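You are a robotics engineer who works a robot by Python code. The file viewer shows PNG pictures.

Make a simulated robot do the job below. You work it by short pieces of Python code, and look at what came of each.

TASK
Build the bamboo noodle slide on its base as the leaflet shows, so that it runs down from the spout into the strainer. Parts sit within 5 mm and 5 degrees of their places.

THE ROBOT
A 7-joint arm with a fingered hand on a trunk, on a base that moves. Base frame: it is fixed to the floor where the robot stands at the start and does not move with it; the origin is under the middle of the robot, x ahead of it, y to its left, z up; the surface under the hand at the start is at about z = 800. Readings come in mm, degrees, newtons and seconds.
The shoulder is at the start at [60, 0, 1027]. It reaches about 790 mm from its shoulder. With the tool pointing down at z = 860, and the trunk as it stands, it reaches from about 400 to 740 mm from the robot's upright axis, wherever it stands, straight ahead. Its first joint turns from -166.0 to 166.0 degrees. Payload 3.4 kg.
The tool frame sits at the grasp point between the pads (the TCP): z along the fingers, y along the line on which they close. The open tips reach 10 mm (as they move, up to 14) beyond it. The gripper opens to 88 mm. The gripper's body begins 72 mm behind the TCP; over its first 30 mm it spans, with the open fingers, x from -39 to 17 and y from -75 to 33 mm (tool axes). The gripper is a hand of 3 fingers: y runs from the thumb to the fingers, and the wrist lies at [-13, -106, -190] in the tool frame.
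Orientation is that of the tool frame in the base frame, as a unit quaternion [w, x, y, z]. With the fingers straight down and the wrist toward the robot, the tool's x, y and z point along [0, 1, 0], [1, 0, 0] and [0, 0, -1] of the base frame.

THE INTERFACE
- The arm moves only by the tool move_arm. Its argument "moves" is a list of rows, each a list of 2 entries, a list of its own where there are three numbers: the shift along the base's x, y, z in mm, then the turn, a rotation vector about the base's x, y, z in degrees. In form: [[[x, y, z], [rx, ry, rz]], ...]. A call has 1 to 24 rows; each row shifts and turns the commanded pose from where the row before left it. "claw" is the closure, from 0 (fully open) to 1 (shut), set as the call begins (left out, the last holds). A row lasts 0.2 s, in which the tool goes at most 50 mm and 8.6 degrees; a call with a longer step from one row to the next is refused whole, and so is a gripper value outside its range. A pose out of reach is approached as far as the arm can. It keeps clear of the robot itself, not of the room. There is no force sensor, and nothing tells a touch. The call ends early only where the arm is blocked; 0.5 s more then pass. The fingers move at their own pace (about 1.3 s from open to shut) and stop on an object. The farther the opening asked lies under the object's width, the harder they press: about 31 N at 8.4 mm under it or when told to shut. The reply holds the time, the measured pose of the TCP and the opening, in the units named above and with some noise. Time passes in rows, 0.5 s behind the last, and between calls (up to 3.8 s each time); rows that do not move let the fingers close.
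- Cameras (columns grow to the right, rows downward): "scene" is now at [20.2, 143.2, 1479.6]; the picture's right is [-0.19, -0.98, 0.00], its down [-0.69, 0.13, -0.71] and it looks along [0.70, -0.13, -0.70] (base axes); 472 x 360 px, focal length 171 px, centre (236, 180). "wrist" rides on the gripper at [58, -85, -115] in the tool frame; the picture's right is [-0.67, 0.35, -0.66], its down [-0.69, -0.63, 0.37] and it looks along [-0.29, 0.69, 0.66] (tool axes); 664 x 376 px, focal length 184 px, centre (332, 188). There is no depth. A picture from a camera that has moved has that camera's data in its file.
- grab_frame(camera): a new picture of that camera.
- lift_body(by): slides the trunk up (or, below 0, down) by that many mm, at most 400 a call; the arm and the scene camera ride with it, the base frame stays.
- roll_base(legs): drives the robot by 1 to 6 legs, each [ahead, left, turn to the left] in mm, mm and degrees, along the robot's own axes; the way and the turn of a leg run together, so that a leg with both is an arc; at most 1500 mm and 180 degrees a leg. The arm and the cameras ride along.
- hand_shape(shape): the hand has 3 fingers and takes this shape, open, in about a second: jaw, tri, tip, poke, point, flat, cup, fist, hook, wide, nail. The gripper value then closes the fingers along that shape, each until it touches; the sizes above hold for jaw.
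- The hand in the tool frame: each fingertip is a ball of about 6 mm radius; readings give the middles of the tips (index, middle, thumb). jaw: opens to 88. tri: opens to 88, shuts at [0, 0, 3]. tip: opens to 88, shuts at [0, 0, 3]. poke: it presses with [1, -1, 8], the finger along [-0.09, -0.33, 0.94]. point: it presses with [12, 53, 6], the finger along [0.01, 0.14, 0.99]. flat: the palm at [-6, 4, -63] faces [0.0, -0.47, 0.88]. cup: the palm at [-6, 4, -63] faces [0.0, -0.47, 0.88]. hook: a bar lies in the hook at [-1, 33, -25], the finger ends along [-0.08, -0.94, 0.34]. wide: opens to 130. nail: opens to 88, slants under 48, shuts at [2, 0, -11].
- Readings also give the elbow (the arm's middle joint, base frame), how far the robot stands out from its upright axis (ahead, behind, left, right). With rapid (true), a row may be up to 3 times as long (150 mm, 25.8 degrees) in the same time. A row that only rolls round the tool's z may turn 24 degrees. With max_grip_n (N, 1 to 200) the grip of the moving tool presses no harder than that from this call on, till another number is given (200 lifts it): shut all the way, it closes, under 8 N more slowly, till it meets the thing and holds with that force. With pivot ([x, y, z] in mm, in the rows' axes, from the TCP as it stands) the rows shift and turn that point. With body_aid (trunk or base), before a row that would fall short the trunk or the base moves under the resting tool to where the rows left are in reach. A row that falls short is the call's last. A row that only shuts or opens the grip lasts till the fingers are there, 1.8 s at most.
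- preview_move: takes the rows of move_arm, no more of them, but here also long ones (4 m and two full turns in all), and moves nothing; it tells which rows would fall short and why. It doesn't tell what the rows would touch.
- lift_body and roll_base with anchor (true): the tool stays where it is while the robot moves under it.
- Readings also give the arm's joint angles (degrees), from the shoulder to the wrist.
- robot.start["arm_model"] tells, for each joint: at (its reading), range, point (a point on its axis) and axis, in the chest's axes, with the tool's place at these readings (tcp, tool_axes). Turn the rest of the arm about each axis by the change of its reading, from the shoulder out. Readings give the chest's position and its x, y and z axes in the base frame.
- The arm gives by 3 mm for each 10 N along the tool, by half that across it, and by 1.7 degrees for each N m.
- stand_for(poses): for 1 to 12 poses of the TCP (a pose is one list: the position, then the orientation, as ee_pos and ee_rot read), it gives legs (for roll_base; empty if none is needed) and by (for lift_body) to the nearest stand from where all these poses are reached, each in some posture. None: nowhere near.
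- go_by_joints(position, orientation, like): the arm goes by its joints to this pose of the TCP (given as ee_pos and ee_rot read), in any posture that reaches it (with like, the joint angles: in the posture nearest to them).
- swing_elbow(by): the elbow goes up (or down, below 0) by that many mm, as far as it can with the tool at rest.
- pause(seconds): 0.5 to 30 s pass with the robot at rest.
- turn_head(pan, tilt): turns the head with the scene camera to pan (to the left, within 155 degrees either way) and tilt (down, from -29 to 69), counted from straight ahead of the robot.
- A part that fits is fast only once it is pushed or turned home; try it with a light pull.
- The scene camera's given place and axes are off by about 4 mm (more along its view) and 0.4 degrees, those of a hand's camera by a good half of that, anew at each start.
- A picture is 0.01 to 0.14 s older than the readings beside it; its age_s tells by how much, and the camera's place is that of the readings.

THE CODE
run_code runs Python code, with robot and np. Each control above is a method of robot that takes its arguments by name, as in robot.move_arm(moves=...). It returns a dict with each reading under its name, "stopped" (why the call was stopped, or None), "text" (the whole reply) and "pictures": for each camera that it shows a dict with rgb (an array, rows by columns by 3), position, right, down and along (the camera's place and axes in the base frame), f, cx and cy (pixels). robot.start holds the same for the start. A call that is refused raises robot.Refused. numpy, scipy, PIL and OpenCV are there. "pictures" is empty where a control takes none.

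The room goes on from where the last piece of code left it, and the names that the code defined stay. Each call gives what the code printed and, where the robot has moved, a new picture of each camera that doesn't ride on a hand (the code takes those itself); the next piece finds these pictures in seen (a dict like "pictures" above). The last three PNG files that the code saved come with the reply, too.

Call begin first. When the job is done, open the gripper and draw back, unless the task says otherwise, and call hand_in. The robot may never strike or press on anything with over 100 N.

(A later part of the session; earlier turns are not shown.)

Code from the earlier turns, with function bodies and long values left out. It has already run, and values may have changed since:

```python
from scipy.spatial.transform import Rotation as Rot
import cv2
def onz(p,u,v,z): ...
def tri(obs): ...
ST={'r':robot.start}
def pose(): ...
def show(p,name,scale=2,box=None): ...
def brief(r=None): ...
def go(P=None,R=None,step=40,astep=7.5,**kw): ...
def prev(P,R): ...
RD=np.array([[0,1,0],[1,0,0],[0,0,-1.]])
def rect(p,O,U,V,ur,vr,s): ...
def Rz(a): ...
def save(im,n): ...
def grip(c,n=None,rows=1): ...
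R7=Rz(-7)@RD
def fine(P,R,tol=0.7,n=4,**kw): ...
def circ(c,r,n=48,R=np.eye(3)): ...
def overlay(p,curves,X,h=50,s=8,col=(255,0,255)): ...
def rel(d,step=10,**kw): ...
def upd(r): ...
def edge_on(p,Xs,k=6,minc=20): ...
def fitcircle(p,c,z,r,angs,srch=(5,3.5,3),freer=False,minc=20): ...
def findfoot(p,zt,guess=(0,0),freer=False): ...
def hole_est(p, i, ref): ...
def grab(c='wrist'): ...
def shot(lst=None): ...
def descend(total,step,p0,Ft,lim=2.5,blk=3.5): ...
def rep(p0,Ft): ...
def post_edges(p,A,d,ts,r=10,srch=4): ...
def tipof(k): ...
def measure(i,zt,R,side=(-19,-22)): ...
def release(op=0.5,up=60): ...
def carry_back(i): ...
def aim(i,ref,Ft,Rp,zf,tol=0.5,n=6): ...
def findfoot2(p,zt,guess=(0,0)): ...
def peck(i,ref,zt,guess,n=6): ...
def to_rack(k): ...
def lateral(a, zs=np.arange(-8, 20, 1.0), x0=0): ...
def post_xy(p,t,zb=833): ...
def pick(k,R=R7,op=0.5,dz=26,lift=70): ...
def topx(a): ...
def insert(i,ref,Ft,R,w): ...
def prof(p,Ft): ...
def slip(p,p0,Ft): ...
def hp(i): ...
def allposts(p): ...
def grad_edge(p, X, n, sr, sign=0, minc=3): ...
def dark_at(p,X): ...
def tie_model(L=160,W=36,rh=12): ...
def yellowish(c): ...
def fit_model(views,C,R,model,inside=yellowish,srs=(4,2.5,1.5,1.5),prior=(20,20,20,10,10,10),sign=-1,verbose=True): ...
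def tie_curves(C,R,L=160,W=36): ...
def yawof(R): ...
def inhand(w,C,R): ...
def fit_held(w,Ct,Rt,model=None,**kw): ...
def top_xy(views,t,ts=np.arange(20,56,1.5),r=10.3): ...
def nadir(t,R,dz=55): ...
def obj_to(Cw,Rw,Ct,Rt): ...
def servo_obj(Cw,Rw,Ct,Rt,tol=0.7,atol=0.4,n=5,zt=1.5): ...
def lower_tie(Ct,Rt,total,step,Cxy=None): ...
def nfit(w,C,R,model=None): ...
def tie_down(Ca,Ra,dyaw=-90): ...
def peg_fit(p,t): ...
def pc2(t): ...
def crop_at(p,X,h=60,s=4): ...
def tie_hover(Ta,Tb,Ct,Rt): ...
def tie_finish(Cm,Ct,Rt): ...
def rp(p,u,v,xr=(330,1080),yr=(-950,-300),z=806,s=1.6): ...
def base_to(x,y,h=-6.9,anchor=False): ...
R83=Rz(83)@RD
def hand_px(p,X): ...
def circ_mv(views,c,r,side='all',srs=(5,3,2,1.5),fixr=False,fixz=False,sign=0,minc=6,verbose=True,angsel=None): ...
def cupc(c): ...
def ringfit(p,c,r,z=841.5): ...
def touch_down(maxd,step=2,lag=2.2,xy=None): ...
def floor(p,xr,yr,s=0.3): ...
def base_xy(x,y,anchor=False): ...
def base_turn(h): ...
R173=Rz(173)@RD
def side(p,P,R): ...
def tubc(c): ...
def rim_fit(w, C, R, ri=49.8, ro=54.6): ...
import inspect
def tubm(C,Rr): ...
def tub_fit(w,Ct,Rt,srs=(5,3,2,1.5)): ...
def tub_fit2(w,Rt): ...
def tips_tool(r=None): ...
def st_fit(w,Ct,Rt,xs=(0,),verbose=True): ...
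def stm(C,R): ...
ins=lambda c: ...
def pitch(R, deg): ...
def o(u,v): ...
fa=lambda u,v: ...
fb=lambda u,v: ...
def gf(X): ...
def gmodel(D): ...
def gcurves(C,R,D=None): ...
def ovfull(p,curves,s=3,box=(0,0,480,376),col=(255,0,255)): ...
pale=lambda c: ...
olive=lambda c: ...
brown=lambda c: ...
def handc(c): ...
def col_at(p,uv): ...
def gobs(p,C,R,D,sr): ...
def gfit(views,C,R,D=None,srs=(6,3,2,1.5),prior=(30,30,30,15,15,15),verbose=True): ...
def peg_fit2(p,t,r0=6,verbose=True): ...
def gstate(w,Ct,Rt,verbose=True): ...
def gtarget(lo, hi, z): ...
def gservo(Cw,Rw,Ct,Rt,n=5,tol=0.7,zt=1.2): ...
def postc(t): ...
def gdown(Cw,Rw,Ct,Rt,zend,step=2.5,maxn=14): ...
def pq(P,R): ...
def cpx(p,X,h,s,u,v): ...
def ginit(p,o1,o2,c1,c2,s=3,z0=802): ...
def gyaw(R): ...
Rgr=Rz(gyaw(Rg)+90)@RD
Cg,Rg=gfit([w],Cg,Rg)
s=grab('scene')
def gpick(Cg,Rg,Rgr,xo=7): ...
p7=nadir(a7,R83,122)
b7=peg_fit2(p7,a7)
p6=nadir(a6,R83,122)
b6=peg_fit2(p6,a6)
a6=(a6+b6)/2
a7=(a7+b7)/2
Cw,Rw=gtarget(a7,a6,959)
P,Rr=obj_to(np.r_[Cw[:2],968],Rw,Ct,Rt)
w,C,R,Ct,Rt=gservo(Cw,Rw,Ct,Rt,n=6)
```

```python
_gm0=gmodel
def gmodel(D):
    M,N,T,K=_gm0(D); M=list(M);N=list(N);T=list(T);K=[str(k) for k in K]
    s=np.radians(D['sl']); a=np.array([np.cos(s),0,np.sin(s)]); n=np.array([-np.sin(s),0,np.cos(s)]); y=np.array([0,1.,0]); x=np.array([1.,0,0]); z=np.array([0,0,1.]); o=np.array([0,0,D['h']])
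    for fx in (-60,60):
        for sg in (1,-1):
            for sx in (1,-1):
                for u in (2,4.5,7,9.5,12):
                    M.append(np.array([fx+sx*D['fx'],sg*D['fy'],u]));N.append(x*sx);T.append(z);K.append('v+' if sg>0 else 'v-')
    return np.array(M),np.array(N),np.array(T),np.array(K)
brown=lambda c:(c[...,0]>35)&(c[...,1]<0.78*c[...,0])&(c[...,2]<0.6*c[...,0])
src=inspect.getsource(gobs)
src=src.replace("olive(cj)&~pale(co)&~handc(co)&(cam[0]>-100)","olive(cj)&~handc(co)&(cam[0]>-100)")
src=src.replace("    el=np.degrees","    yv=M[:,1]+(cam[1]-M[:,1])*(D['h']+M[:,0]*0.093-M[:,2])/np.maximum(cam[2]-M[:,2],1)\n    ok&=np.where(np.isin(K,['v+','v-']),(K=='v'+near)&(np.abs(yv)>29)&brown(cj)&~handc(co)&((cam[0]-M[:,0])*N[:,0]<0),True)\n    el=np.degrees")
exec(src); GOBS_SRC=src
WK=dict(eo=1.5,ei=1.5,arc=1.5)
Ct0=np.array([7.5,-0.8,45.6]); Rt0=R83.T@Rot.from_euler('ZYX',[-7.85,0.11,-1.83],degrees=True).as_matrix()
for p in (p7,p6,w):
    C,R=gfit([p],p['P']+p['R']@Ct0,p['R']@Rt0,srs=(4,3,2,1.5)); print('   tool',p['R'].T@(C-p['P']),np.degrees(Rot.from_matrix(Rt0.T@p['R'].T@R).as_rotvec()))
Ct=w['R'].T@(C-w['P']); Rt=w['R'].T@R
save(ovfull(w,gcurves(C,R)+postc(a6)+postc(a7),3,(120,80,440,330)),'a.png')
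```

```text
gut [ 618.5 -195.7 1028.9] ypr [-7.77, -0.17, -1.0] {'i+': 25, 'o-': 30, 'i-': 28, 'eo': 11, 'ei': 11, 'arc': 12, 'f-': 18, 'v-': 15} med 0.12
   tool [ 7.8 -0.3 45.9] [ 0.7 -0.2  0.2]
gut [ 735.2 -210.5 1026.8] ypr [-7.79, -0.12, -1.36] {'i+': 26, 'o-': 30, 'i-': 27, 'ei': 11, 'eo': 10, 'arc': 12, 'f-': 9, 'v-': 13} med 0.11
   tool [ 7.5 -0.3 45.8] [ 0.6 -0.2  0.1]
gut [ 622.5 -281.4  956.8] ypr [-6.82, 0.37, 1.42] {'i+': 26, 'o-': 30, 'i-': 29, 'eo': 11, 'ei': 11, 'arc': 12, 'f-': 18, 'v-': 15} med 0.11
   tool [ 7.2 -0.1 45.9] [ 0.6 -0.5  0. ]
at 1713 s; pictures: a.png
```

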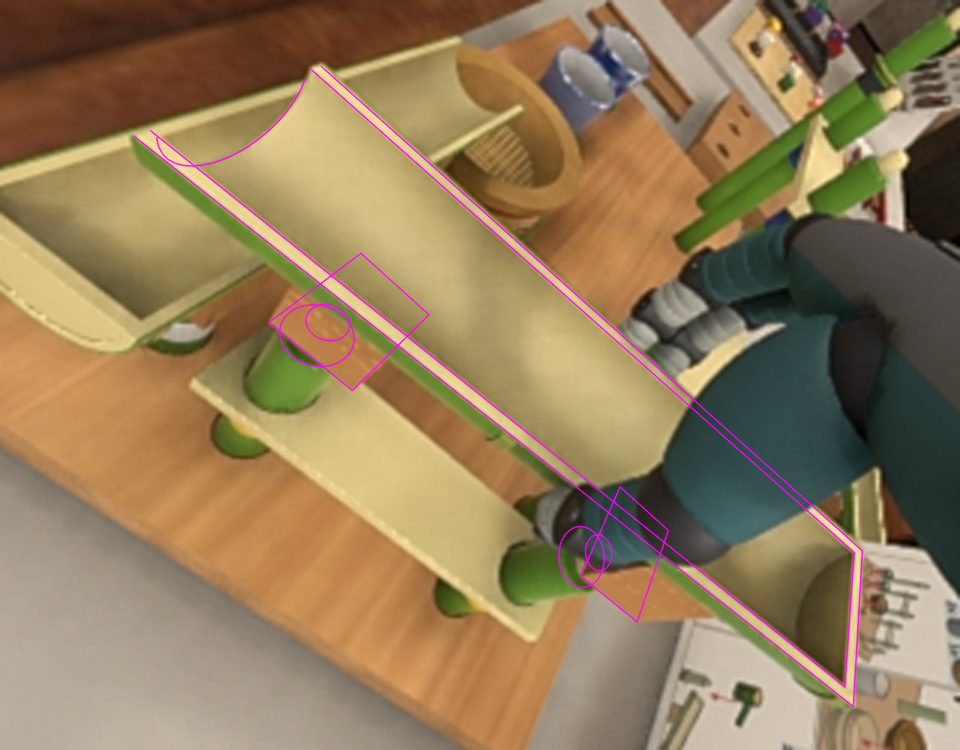

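```python
def gstate(w,Ct,Rt,verbose=True):
    best=None
    for dy,sr in ((0,(3,2,1.5)),(0,(7,4,2,1.5)),(-3,(5,3,2,1.5)),(3,(5,3,2,1.5))):
        C,R=gfit([w],w['P']+w['R']@Ct,Rz(dy)@w['R']@Rt,verbose=False,srs=sr,prior=(5,5,5,5,5,5))
        if best is None or gfit.good>best[0]: best=(gfit.good,C,R,gfit.n,gfit.med)
        if gfit.good>112: break
    g,C,R,n,med=best; gfit.good=g
    Ct=w['R'].T@(C-w['P']); Rt=w['R'].T@R
    if verbose: print('gut',C,'ypr',np.round(Rot.from_matrix(R).as_euler('ZYX',degrees=True),2).tolist(),'in tool',Ct,'n',g,n,'med %.2f'%med,'w',ST['r']['grip_width'])
    return C,R,Ct,Rt
rel([0,0,3],3)
w,C,R,Ct,Rt=gservo(Cw,Rw,Ct,Rt,n=7)
e=Cw-C
if np.linalg.norm(e[:2])<1.2 and gfit.good>100:
    w,C,R,Ct,Rt=gdown(Cw,Rw,Ct,Rt,937)
save(ovfull(w,gcurves(C,R)+postc(a6)+postc(a7),3,(120,80,440,330)),'a.png')
```

```text
gservo [-4.7 -1.1 -1.8] [-1.43, -0.23, -0.58] tool [ 7.2 -0.2 45.9] 127
 gservo [-0.1 -0.   0. ] [-0.39, -0.28, -0.17] tool [ 7.2 -0.2 45.9] 127
z 957.4 dxy [2.4 1. ] ypr [0.1, 0.2, 0.4] slip [0.1 0.  0. ] rot 0.1 lag 0.9 126
z 954.7 dxy [0.8 0.9] ypr [-0.1, 0.3, 0.4] slip [0.1 0.  0. ] rot 0.1 lag 0.8 128
z 952.2 dxy [-1.  -0.4] ypr [0.1, 0.4, 0.4] slip [ 0.1 -0.   0. ] rot 0.1 lag 0.8 132
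z 949.5 dxy [ 0.3 -0.3] ypr [0.1, 0.0, 0.4] slip [-0.2 -0.1  0. ] rot 0.3 lag 0.5 127
z 948.6 dxy [-1.  -0.9] ypr [-0.8, 1.6, 0.4] slip [ 0.9  0.3 -0.6] rot 1.6 lag 2.1 126
z 946.5 dxy [-0.8  0.7] ypr [-0.7, 3.5, 0.7] slip [ 2.1  0.4 -0.9] rot 3.4 lag 2.5 132
at 1724 s; pictures: scene, a.png
```

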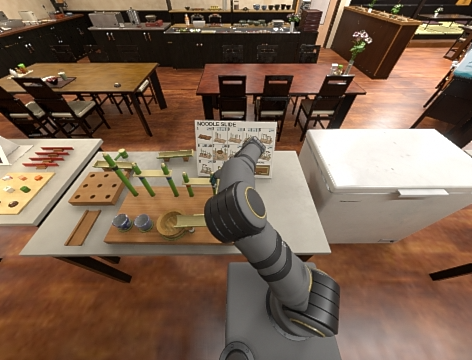

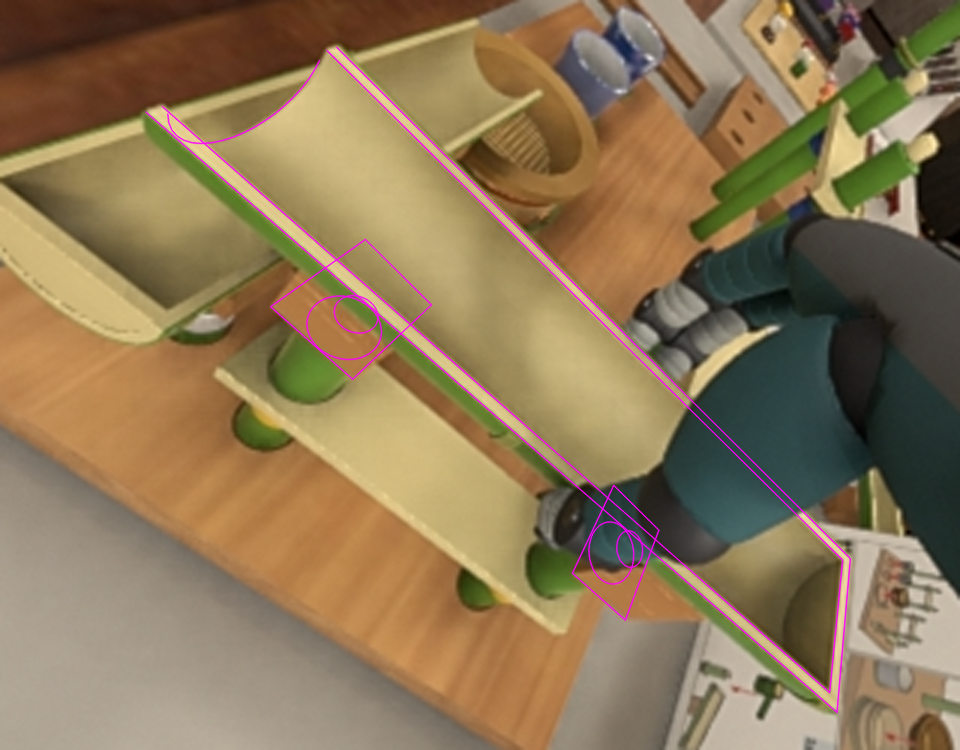

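```python
def gprint(tag=''):
    global w,C,R,Ct,Rt
    w=shot(); C,R,Ct,Rt=gstate(w,Ct,Rt,False); ea=Rot.from_matrix(Rw.T@R).as_euler('ZYX',degrees=True)
    lo=C-60*R[:,0]; hi=C+60*R[:,0]
    print(tag,'lo',np.r_[(Rw.T@(lo-Cw))[:2]+[60,0],lo[2]],'hi',np.r_[(Rw.T@(hi-Cw))[:2]-[60,0],hi[2]],'ypr',np.round(ea,1).tolist(),'tool',Ct,gfit.good)
gprint()
for d in ([1.5,0,0],[1,0,0],[-2.5,0,0],[-1.5,0,0],[1.5,0,0]):
    rel(Rw@np.array(d,float),3); gprint(d)
    if abs(Rot.from_matrix(Rw.T@R).as_euler('ZYX',degrees=True)[1])<1.2: break
```

```text
lo [ -0.8   1.5 950.1] hi [ -1.    0.2 942.9] ypr [-0.6, 3.5, 0.8] tool [ 9.4  0.4 45.1] 136
[1.5, 0, 0] lo [ -0.8   1.3 950.1] hi [ -1.    0.6 943.5] ypr [-0.3, 3.2, 0.3] tool [ 9.1  0.2 44.8] 121
[1, 0, 0] lo [  1.4   1.4 950. ] hi [  1.2   1.5 942.4] ypr [0.1, 3.7, 0.6] tool [ 9.7  0.  45. ] 132
[-2.5, 0, 0] lo [ -0.3   1.7 946.6] hi [ -0.3  -0.3 943.1] ypr [-1.0, 1.7, 0.6] tool [ 8.   0.3 45.5] 133
[-1.5, 0, 0] lo [  1.1   0.5 946.5] hi [  1.   -1.4 944.9] ypr [-0.9, 0.7, 0.2] tool [ 7.3 -0.1 45.5] 132
at 1730 s; pictures: scene
```

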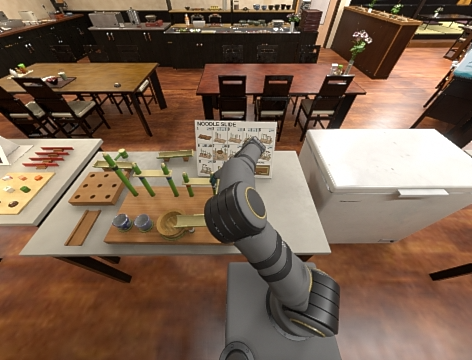

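```python
Cw2=Cw+Rw@np.array([0.5,0.2,0])
w,C,R,Ct,Rt=gdown(Cw2,Rw,Ct,Rt,937,step=2,maxn=6); gprint()
```

```text
z 943.1 dxy [ 0.5 -0.3] ypr [-0.6, -2.0, -0.3] slip [-2.2 -0.5  0.4] rot 2.8 lag -0.7 129
 lo [  0.3   0.9 942.9] hi [  0.3  -0.1 944.8] ypr [-0.5, -0.9, -0.1] tool [ 5.9 -0.2 45.1] 121
at 1732 s; pictures: scene
```

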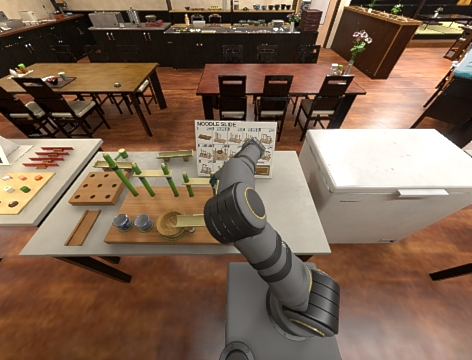

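```python
for i in range(3):
    rel([0,0,-1.5],1.5); gprint(pose()[0])
```

```text
[ 622.9 -284.1  988.5] lo [  0.7   2.1 940.9] hi [  0.6   0.4 943.1] ypr [-0.8, -1.1, 0.3] tool [ 6.1  0.1 45.4] 130
[ 622.6 -284.1  986.7] lo [ -0.6   1.6 939.6] hi [ -0.6   1.6 940.5] ypr [0.0, -0.5, 0.6] tool [ 6.   0.1 45.5] 127
[ 623.1 -284.6  984.5] lo [ -1.6   0.6 939.2] hi [ -1.6  -1.1 939.5] ypr [-0.8, -0.2, -1.1] tool [ 6.7 -1.3 44.3] 123
at 1736 s; pictures: scene
```

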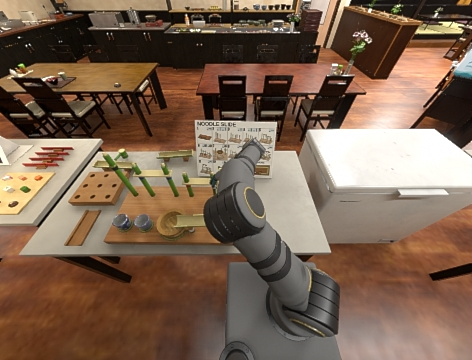

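```python
grip(0.4); grip(0.25)
rel([0,0,12],4); rel([0,0,35],12)
V=[]; w=shot(V); CY,RY=gfit([w],C,R,srs=(4,3,2,1.5))
go([625,-370,1040],R83,step=20,claw=0.9)
Rp=pitch(R83,25); print(prev([640,-370,930],Rp))
go([640,-380,960],R83,step=20); w=shot(V); brief()
gfit([w],CY,RY,srs=(4,3,2,1.5))
def sideview(w,C,R,side,z0,z1,s=5):
    u=R[:,0]*[1,1,0]; u=u/np.linalg.norm(u)*(-side)
    im=rect(w,np.r_[C[:2],0]+R[:,1]*[1,1,0]*(10*side),u,np.array([0,0,1.]),(-130,130),(z0,z1),s).copy()
    for z in range(int(z0)+5,int(z1),10): cv2.line(im,(0,(z1-z)*s),(12,(z1-z)*s),(255,0,255),1); cv2.putText(im,str(z),(14,(z1-z)*s+4),0,0.4,(255,0,255),1)
    return im
save(sideview(w,CY,RY,-1,825,1010),'b.png'); show(V[0],'a.png',2)
```

```text
gut [ 617.7 -285.   939.1] ypr [-7.69, -0.08, -0.42] {'i+': 28, 'o-': 30, 'i-': 27, 'eo': 10, 'ei': 11, 'arc': 14, 'f-': 13, 'v-': 15} med 0.11
go err [ 0.2  3.  -0.4] 0.3
every row is in reach
fingertips at the last pose, as now bent (base frame): [[635.0, -366.0, 931.0], [649.0, -368.0, 932.0], [639.0, -374.0, 930.0]]
t 1744.8 pos [ 640.2 -382.5  960.2] q [0.001, 0.059, 0.998, 0.0] w 7.5 J [ 129.9  -49.2  114.4   98.8   80.6   87.  -127.7] elb [ 389.9 -335.  1256.4] base [159.9, -444.8, -6.3] chestz 1097.0
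gut [ 614.  -283.7  939.2] ypr [-10.07, -1.51, -0.08] {'o-': 25, 'f-': 7, 'v-': 5} med 0.08
at 1745 s; pictures: scene, b.png, a.png
```

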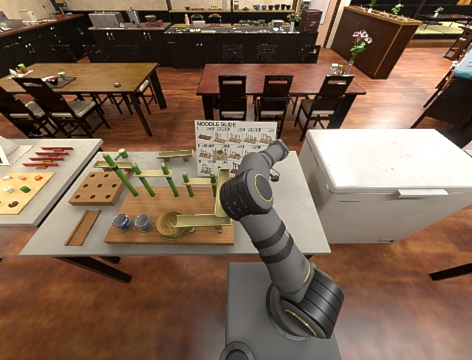

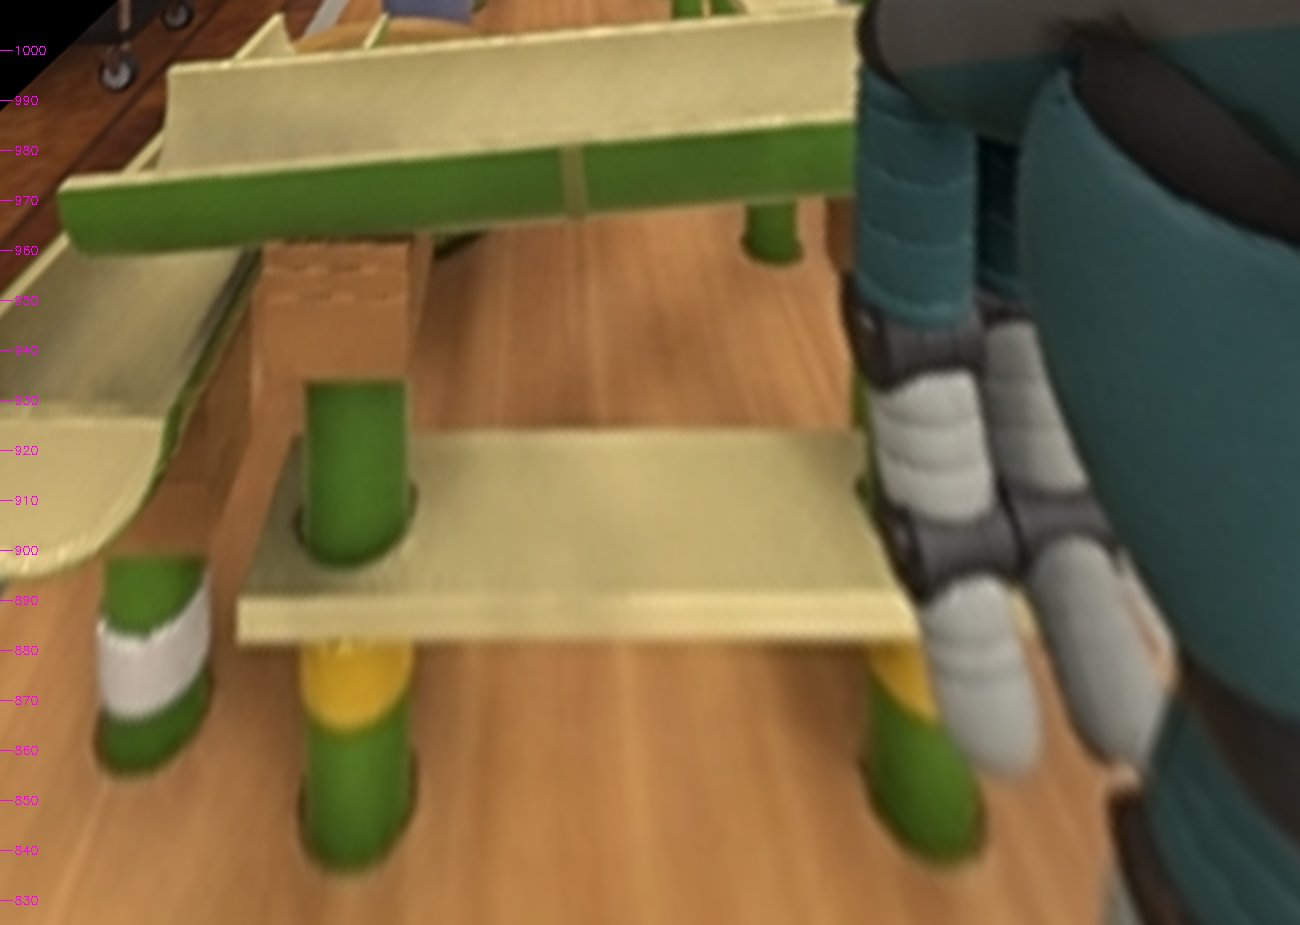

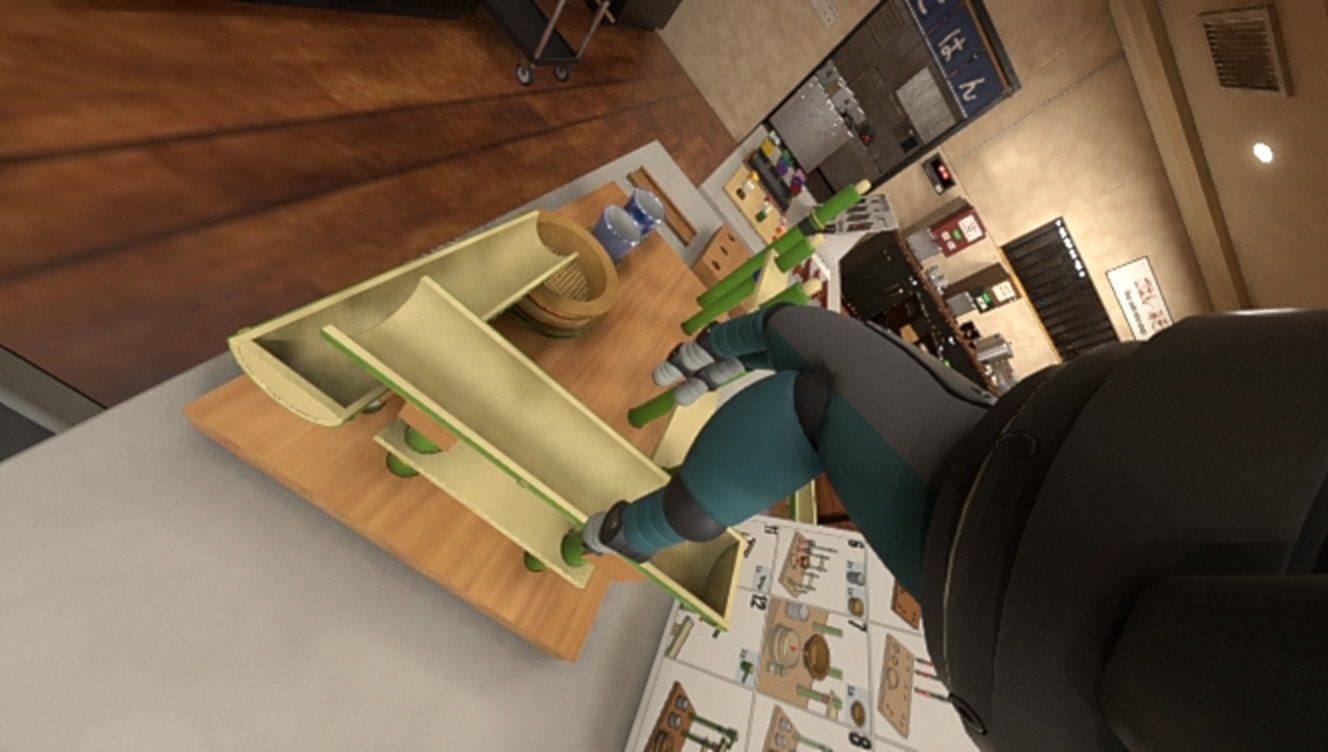

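```python
for j in robot.start['arm_model']['joints'] if 'joints' in robot.start['arm_model'] else []: print(j)
go([640,-400,1060],R83,step=25); go([600,-450,1200],R83,step=30)
go([590,-490,1200],R7,step=30); brief()
base_xy(130,-100); base_xy(130,250)
print(ST['r']['stands out'])
upd(robot.turn_head(pan=80,tilt=45))
```

```text
t 1751.8 pos [ 589.  -491.3 1200.6] q [0.001, 0.751, 0.66, 0.002] w 7.5 J [ 95.  -50.4  51.  107.4  63.8  78.2 -42.8] elb [ 281.7 -276.7 1282.6] base [159.9, -444.8, -6.3] chestz 1096.9
base [130.3, -103.5, -6.3] tcp [558.7, -146.5, 1200.5] [95.2, -50.2, 51.0, 107.4, 63.8, 78.2, -43.0]
base [129.2, 248.8, -6.1] tcp [557.7, 205.5, 1201.8] [95.1, -50.3, 51.0, 107.4, 63.8, 78.2, -42.9]
[476.0, 259.0, 273.0, 273.0]
at 1758 s; pictures: scene
```

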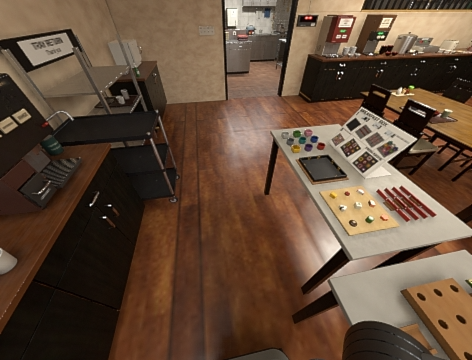

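```python
for x,y in ((200,600),(320,1550),(410,2300)):
    r=base_xy(x,y)
    if r['stopped']: print(r['stopped']); break
upd(robot.turn_head(pan=0,tilt=45))
```

```text
base [202.3, 598.7, -6.4] tcp [631.5, 561.7, 1202.1] [95.0, -50.4, 51.0, 107.4, 63.8, 78.2, -42.8]
base [316.1, 1562.1, -5.5] tcp [742.4, 1523.6, 1201.3] [95.1, -50.3, 51.0, 107.4, 63.8, 78.2, -42.9]
base [402.7, 2294.5, -4.8] tcp [832.2, 2259.7, 1200.7] [95.1, -50.3, 51.0, 107.4, 63.8, 78.2, -42.9]
at 1772 s; pictures: scene
```

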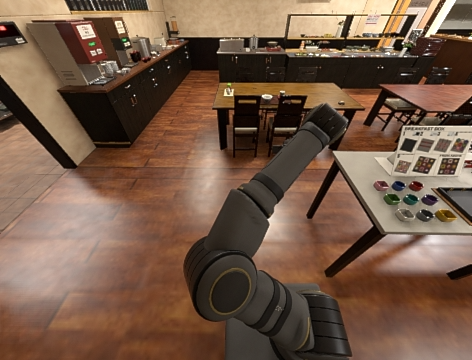

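```python
s=grab('scene'); print(onz(s,332,151,802),onz(s,378,229,802))
r=base_xy(1600,2300); print(r['stopped'])
base_turn(83); base_turn(173.1)
upd(robot.turn_head(pan=90,tilt=45))
```

```text
[1423.5 1642.1  802. ] [ 790.6 1731.   802. ]
base [1587.3, 2287.2, -5.4] tcp [2017.1, 2251.5, 1203.0] [95.0, -50.4, 51.0, 107.4, 63.8, 78.2, -42.8]
None
base [1586.5, 2287.5, 82.9]
base [1585.0, 2287.9, 172.6]
at 1788 s; pictures: scene
```

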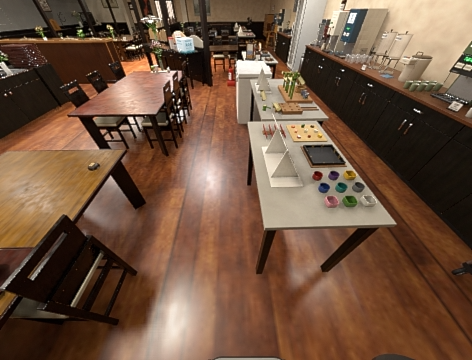

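```python
for x,y in ((1890,2050),(1770,1050),(1660,200)):
    r=base_xy(x,y)
    if r['stopped']: print(r['stopped']); break
upd(robot.turn_head(pan=0,tilt=50)); s=grab('scene'); show(s,'a.png',3)
print(robot.start['arm_model'])
```

```text
base [1893.5, 2050.8, 172.4] tcp [1464.5, 2105.1, 1201.3] [95.0, -50.4, 51.0, 107.4, 63.8, 78.2, -42.8]
base [1754.7, 1066.6, 170.4] tcp [1324.9, 1135.6, 1200.6] [95.1, -50.3, 51.0, 107.4, 63.8, 78.2, -42.9]
base [1652.5, 192.7, 169.5] tcp [1222.9, 261.9, 1201.1] [95.0, -50.4, 51.0, 107.4, 63.8, 78.2, -42.8]
{'at': [14.27, -11.91, -7.71, 94.78, 13.09, 62.86, -24.71], 'range': [[-164.0, 164.0], [-84.0, 118.0], [-147.0, 147.0], [2.0, 147.0], [-164.0, 164.0], [-115.0, 115.0], [-172.0, 172.0]], 'point': [[60.5, -0.4, -153.2], [60.6, -0.4, 0.3], [45.0, 3.5, 76.8], [39.8, 0.1, 262.1], [127.0, -36.2, 308.2], [321.4, -114.8, 333.8], [363.5, -114.8, 277.9]], 'axis': [[-0.0006, 0.0004, -1.0], [0.2464, 0.9692, 0.0002], [-0.1994, 0.0505, 0.9786], [0.3715, 0.928, 0.0279], [0.9202, -0.3721, 0.1215], [0.334, 0.9083, 0.2518], [0.6014, 0.0004, -0.799]], 'slides': [False, False, False, False, False, False, False], 'tcp': [427.2, -102.1, 144.0], 'tool_axes': [[0.0, 1.0, 0.0005], [1.0, 0.0, -0.0005], [-0.0005, 0.0005, -1.0]]}
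at 1803 s; pictures: scene, a.png
```

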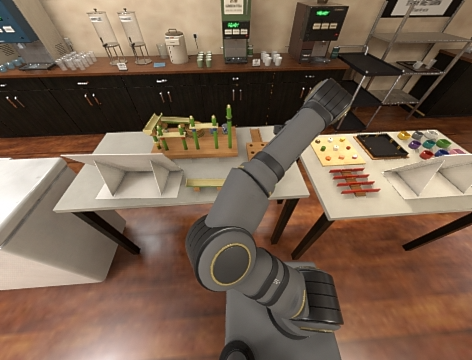

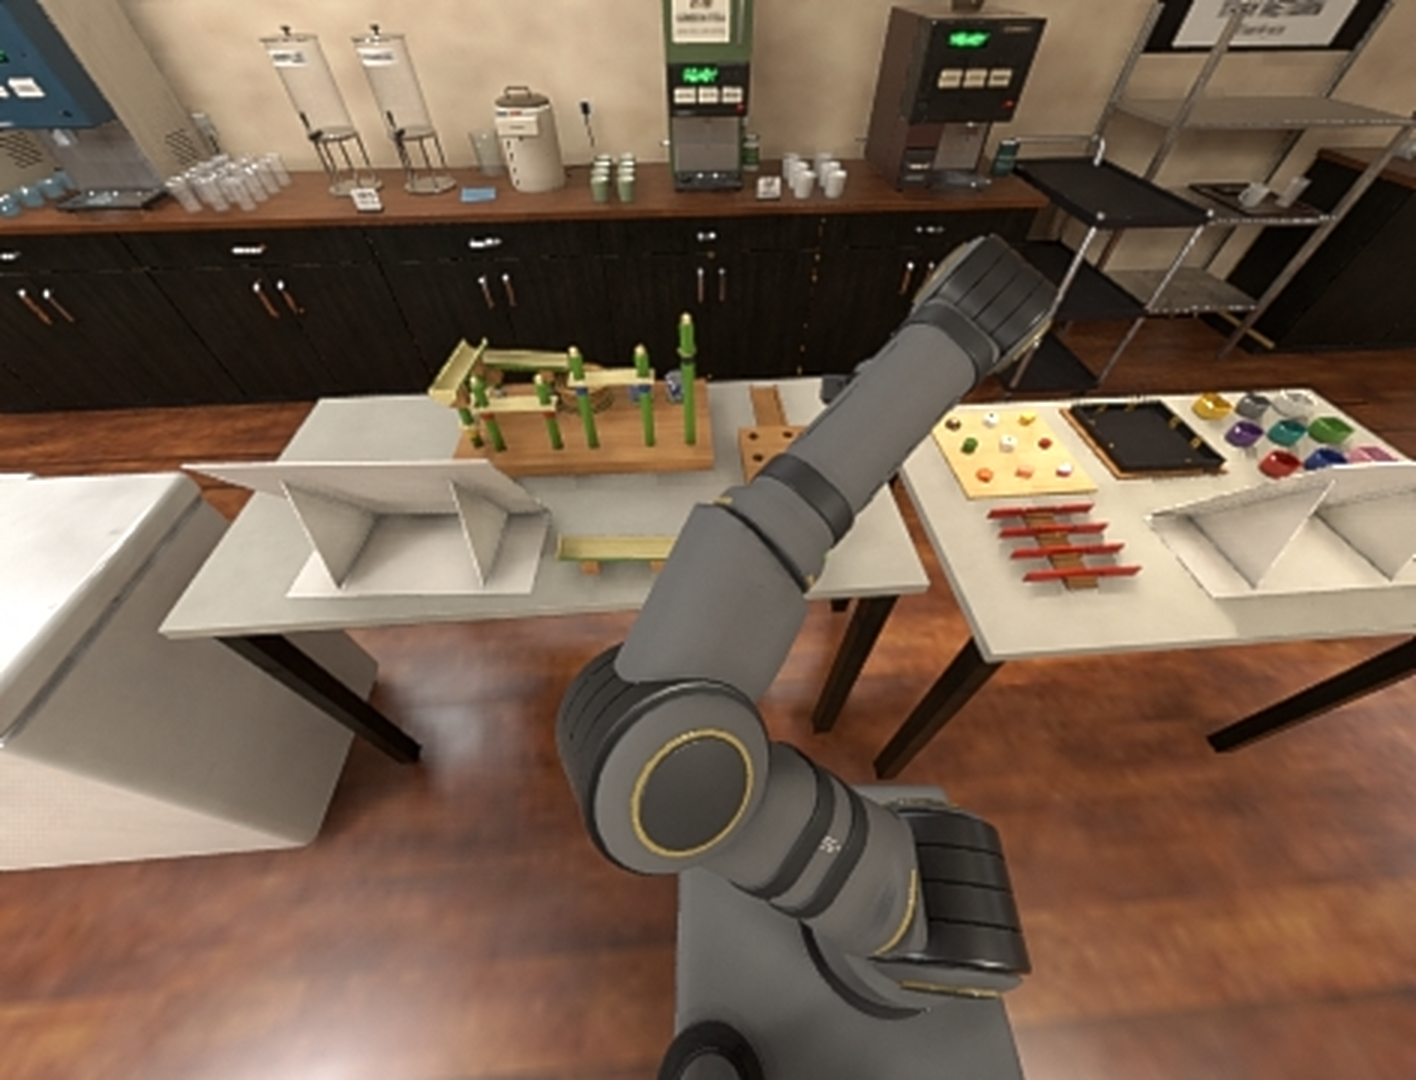

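```python
print(onz(s,163/3,631/3,802),onz(s,929/3,585/3,802))
base_turn(173.1)
base_xy(1470,260)
go([1000,310,1060],R173,step=30,claw=0.2)
go([975,312,980],R173,step=25); w=shot(); brief()
Cg=np.array([964,312,802.]); Rg=Rz(83)
save(ovfull(w,gcurves(Cg,Rg),3),'a.png')
```

```text
[1026.9 -764.4  802. ] [1162.8  512.1  802. ]
base [1651.5, 192.1, 173.4]
base [1468.6, 260.4, 173.4] tcp [1040.7, 305.6, 1201.1] [95.0, -50.4, 51.0, 107.4, 63.8, 78.2, -42.8]
t 1808.9 pos [973.7 311.3 980.9] q [0.0, -0.663, 0.749, 0.001] w 70.3 J [108.9 -52.8  90.7 121.6  91.8  48.2 -62.6] elb [1289.5   95.3 1253.4] base [1468.8, 260.3, 173.4] chestz 1098.2
at 1809 s; pictures: scene, a.png
```

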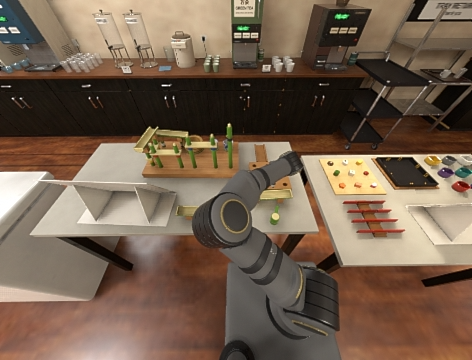

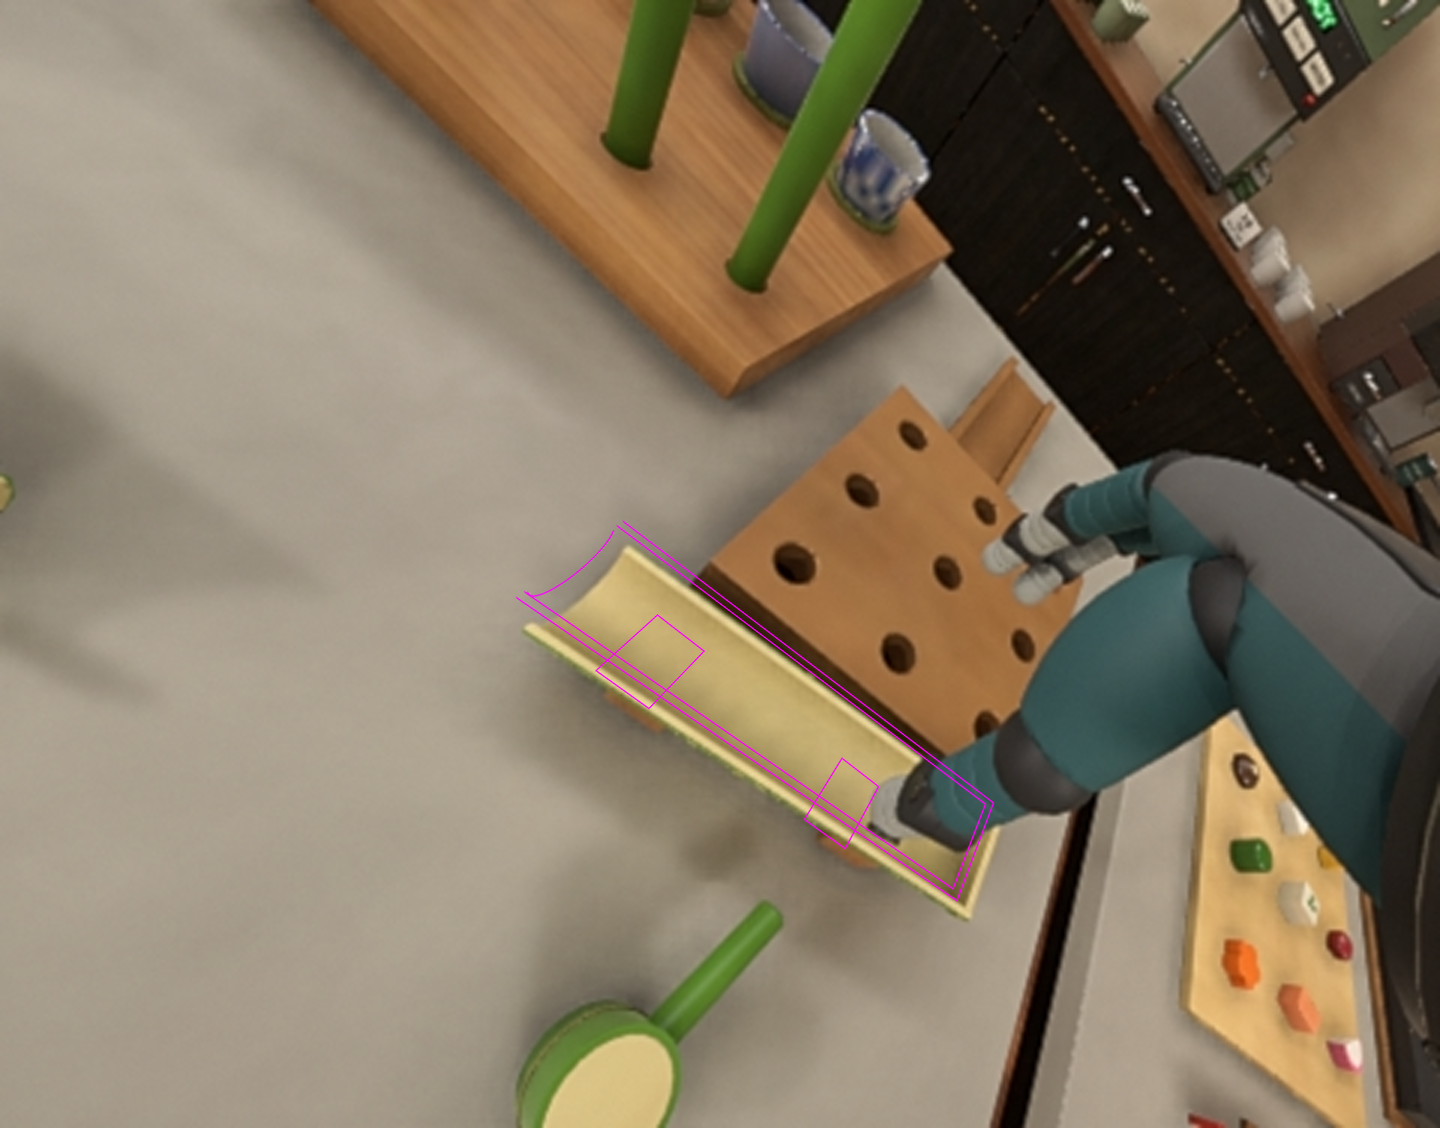

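```python
Cg,Rg=gfit([w],Cg+[6,8,0],Rg,srs=(9,6,3,2,1.5))
SP=[w]
for P in ([990,350,930],[1030,400,925],[1080,330,925],[1060,260,915]):
    if 'short' in prev(P,R173): print('skip',P); continue
    go(P,R173,step=25); shot(SP)
brief()
sp=np.array([1075,335,835.])
ims=[crop_at(p,sp,100,3) for p in SP[1:]]
while len(ims)<4: ims.append(ims[-1]*0)
save(np.vstack([np.hstack(ims[:2]),np.hstack(ims[2:])]),'b.png')
```

```text
gut [969.7 320.1 799.3] ypr [84.68, 2.76, -0.3] {'i+': 27, 'o-': 35, 'i-': 35, 'eo': 10, 'arc': 15, 'f-': 18, 'v-': 5} med 0.13
go err [-2.  -2.8 -1.1] 0.2
t 1815.9 pos [1061.1  261.6  915.5] q [0.0, -0.662, 0.749, 0.003] w 70.3 J [ 88.  -51.7  92.4 144.9 110.6  38.6 -75.2] elb [1359.8   65.9 1256.6] base [1468.8, 260.3, 173.4] chestz 1097.7
at 1816 s; pictures: scene, b.png
```

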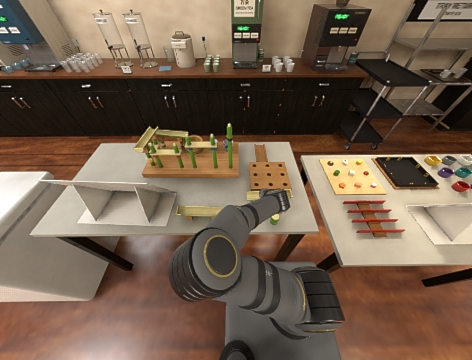

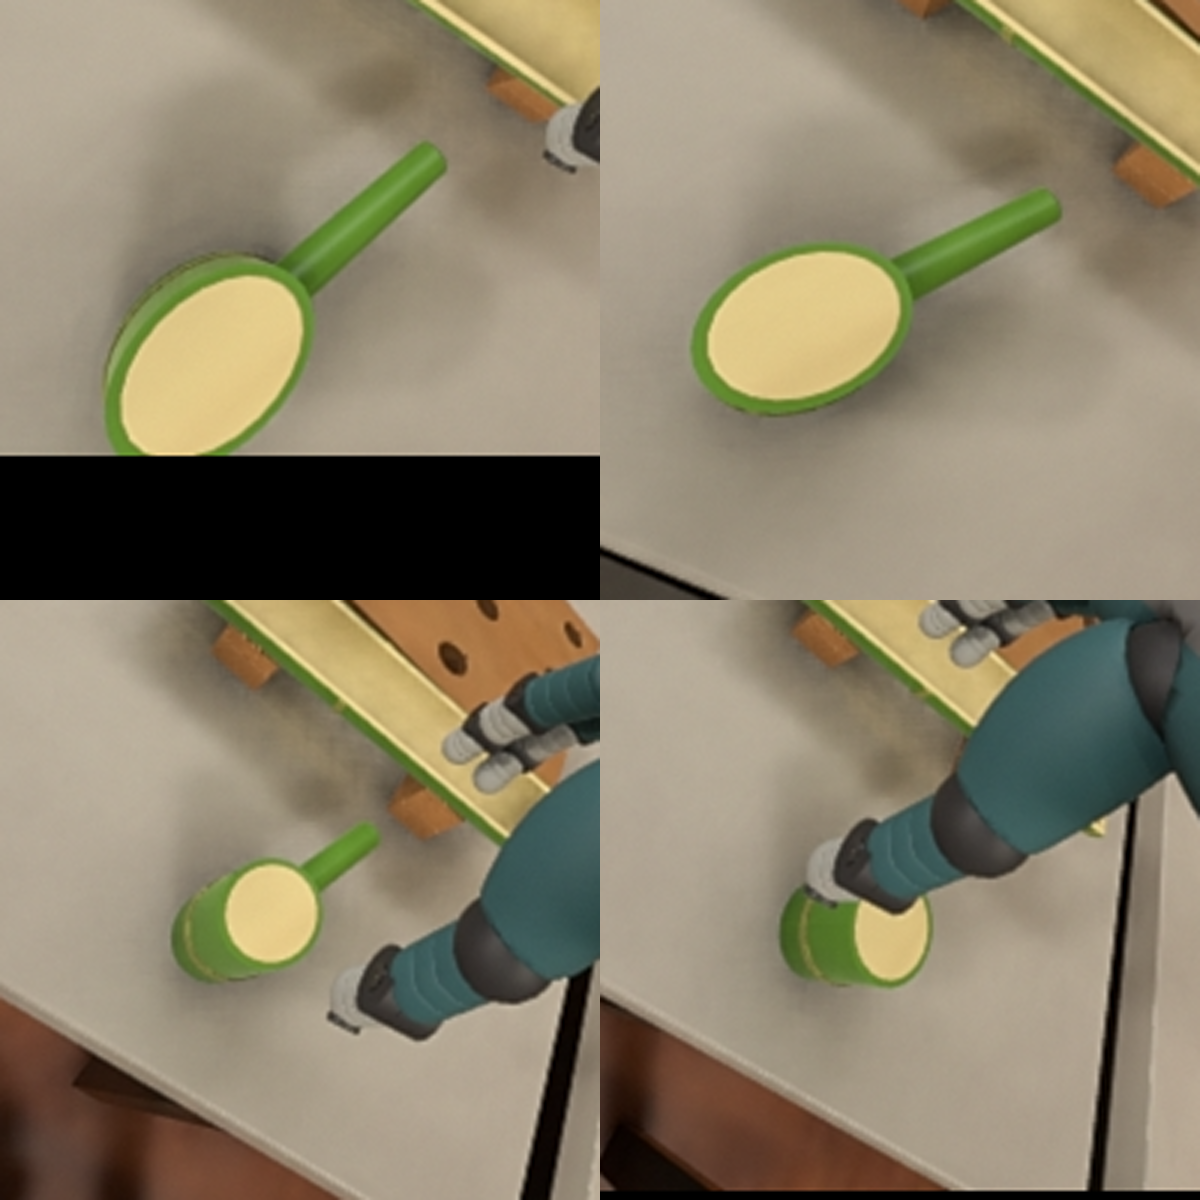

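```python
q=lambda i,u,v: cpx(SP[i],sp,100,3,u,v)
X,e=tri([q(1,212,368),q(2,803-600,325),q(3,271,913-600)]); print(X,e)
sc,sr_=circ_mv(SP[1:],X,17,srs=(4,2.5,1.5),sign=-1)
so_,sro=circ_mv(SP[1:],sc,20,side='far',srs=(2,1.5))
tip,e=tri([q(1,438,154),q(2,1054-600,201),q(3,374,832-600),(SP[0],773/3,911/3)]); print('tip',tip,np.abs(e).max(), np.linalg.norm((tip-sc)[:2]), np.degrees(np.arctan2(*(tip-sc)[1::-1])))
Cg,Rg=gfit(SP[:4],np.array([971,320,802.]),Rz(84.5),srs=(6,3,2,1.5))
print('tip in gutter frame',Rg.T@(tip-Cg))
save(ovfull(SP[1],gcurves(Cg,Rg)+[circ(sc,sr_),circ(so_,sro)],3),'a.png')
```

```text
[1090.1  321.1  850.3] [array([ 0.9, -0.1]), array([-0.6, -0.2]), array([-0.2,  0.1])]
circle [1089.1  322.2  850.3] r 16.7 [57, 72, 72, 49] med 0.30
circle [1089.1  322.5  851. ] r 18.7 [20, 38, 22, 9] med 0.24
tip [1028.   351.4  831.6] 1.9 67.69616250289585 154.44946659877172
gut [969.6 321.7 802. ] ypr [83.65, -0.44, 0.06] {'i+': 124, 'o-': 131, 'i-': 127, 'eo': 17, 'ei': 18, 'arc': 52, 'f-': 68, 'v-': 32} med 0.31
tip in gutter frame [ 36.2 -54.7  29.4]
at 1816 s; pictures: a.png
```

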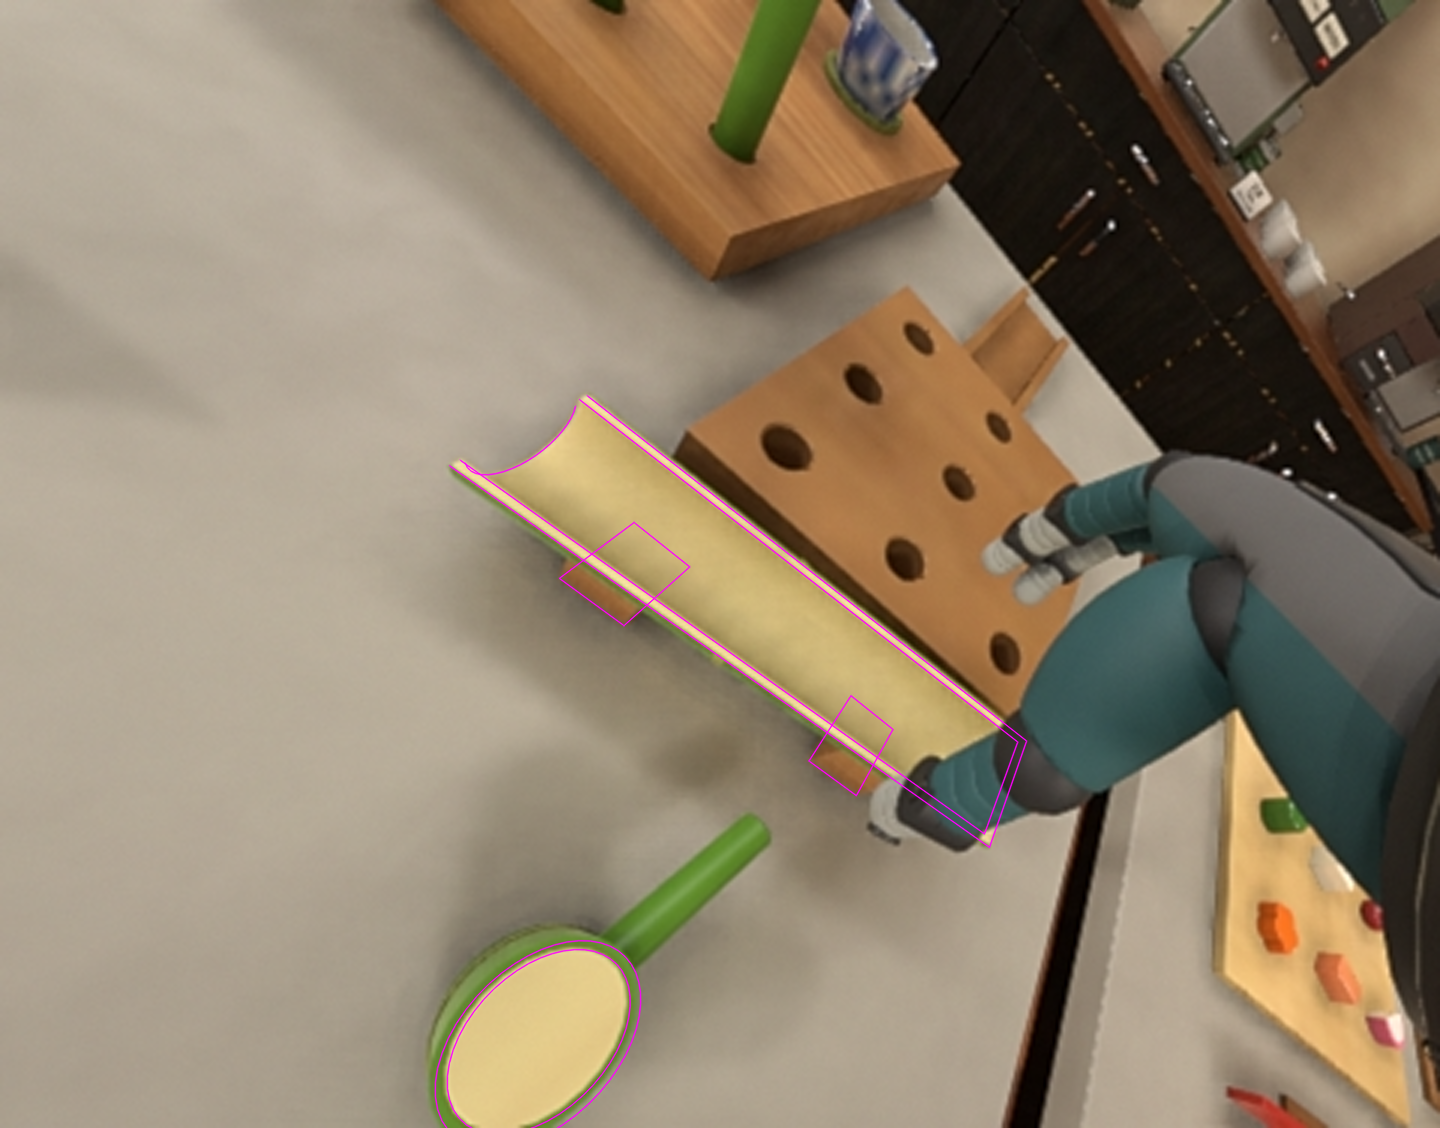

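```python
for uv in ((687,430),(1005,712)): print(Rg.T@(onz(SP[1],uv[0]/3,uv[1]/3,838)-Cg))
Rgr=Rz(gyaw(Rg)+90)@RD
G=Cg+Rg@np.array([7,0,0]); G[2]=848.3
go(G+[0,0,70],Rgr,step=20,claw=0.26); go(G+[0,0,40],Rgr,step=15); fine(G+[0,0,40],Rgr)
w=shot(); Cg,Rg=gfit([w],Cg,Rg,srs=(4,3,2,1.5)); save(ovfull(w,gcurves(Cg,Rg),2),'a.png'); brief(); print(ST['r']['fingertips'])
```

```text
[-82.8  44.4  36.6]
[108.5  45.1  35.2]
gut [969.6 321.7 802.8] ypr [83.97, -0.08, -0.2] {'i+': 27, 'o-': 29, 'i-': 28, 'eo': 11, 'ei': 11, 'arc': 16, 'f-': 14, 'v-': 14} med 0.12
t 1821.5 pos [971.  328.5 888.2] q [0.0, -0.666, 0.746, -0.001] w 64.7 J [121.4 -58.7 108.  122.1 113.   44.9 -80.7] elb [1243.9  110.2 1223.5] base [1468.8, 260.3, 173.4] chestz 1097.7
[[7.0, 37.3, 3.9], [-8.0, 38.8, 3.9], [0.0, -39.5, 2.0]]
at 1822 s; pictures: scene, a.png
```

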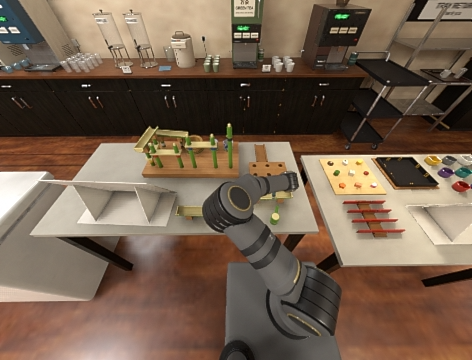

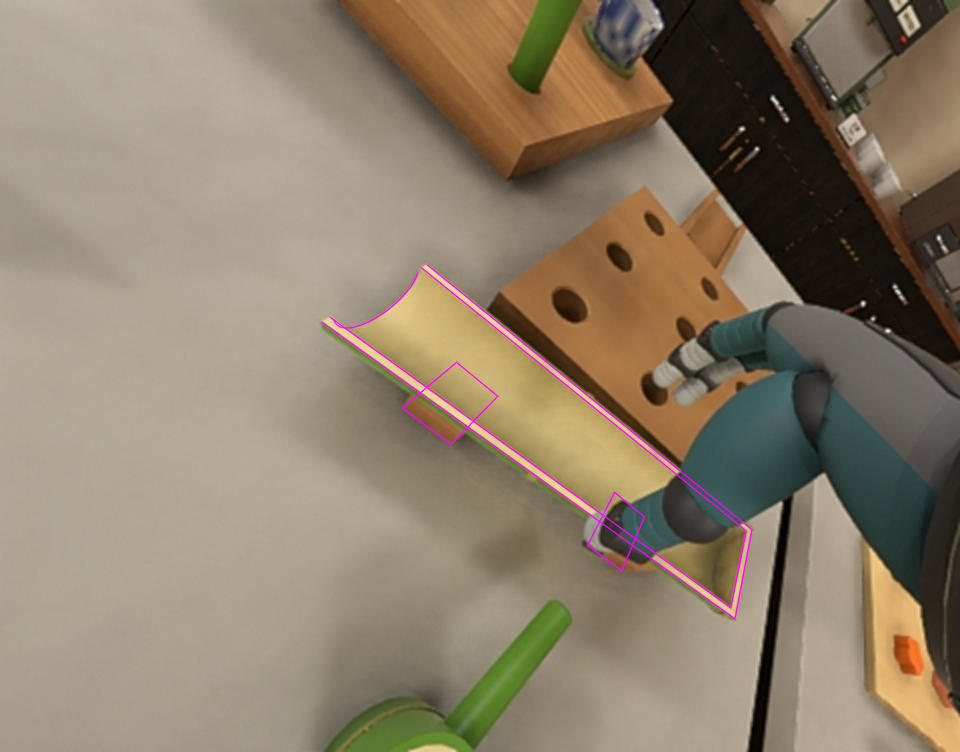

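```python
Cg[2]=802.3
w,C,R,Ct,Rt=gpick(Cg,Rg,Rgr,7.5)
save(ovfull(w,gcurves(C,R),2),'a.png'); brief()
```

```text
[-0.3  0.7 -0.6]
43.7
gut [969.8 320.2 801.4] ypr [83.29, 0.08, -0.38] in tool [ 8.   0.3 46.9] n 135 147 med 0.10 w 44.3
gut [970.7 320.9 809.5] ypr [83.15, -0.03, -0.57] in tool [ 8.   0.2 46.4] n 123 142 med 0.13 w 43.7
gut [970.4 322.1 823.8] ypr [83.25, -0.27, -0.44] in tool [ 7.9  0.2 46.4] n 127 146 med 0.13 w 43.7
t 1834.9 pos [969.8 329.2 869.8] q [0.001, -0.666, 0.746, 0.004] w 43.7 J [122.6 -61.7 110.5 121.8 117.8  44.8 -83.3] elb [1237.6  105.  1209.4] base [1468.8, 260.3, 173.4] chestz 1097.7
at 1835 s; pictures: scene, a.png
```

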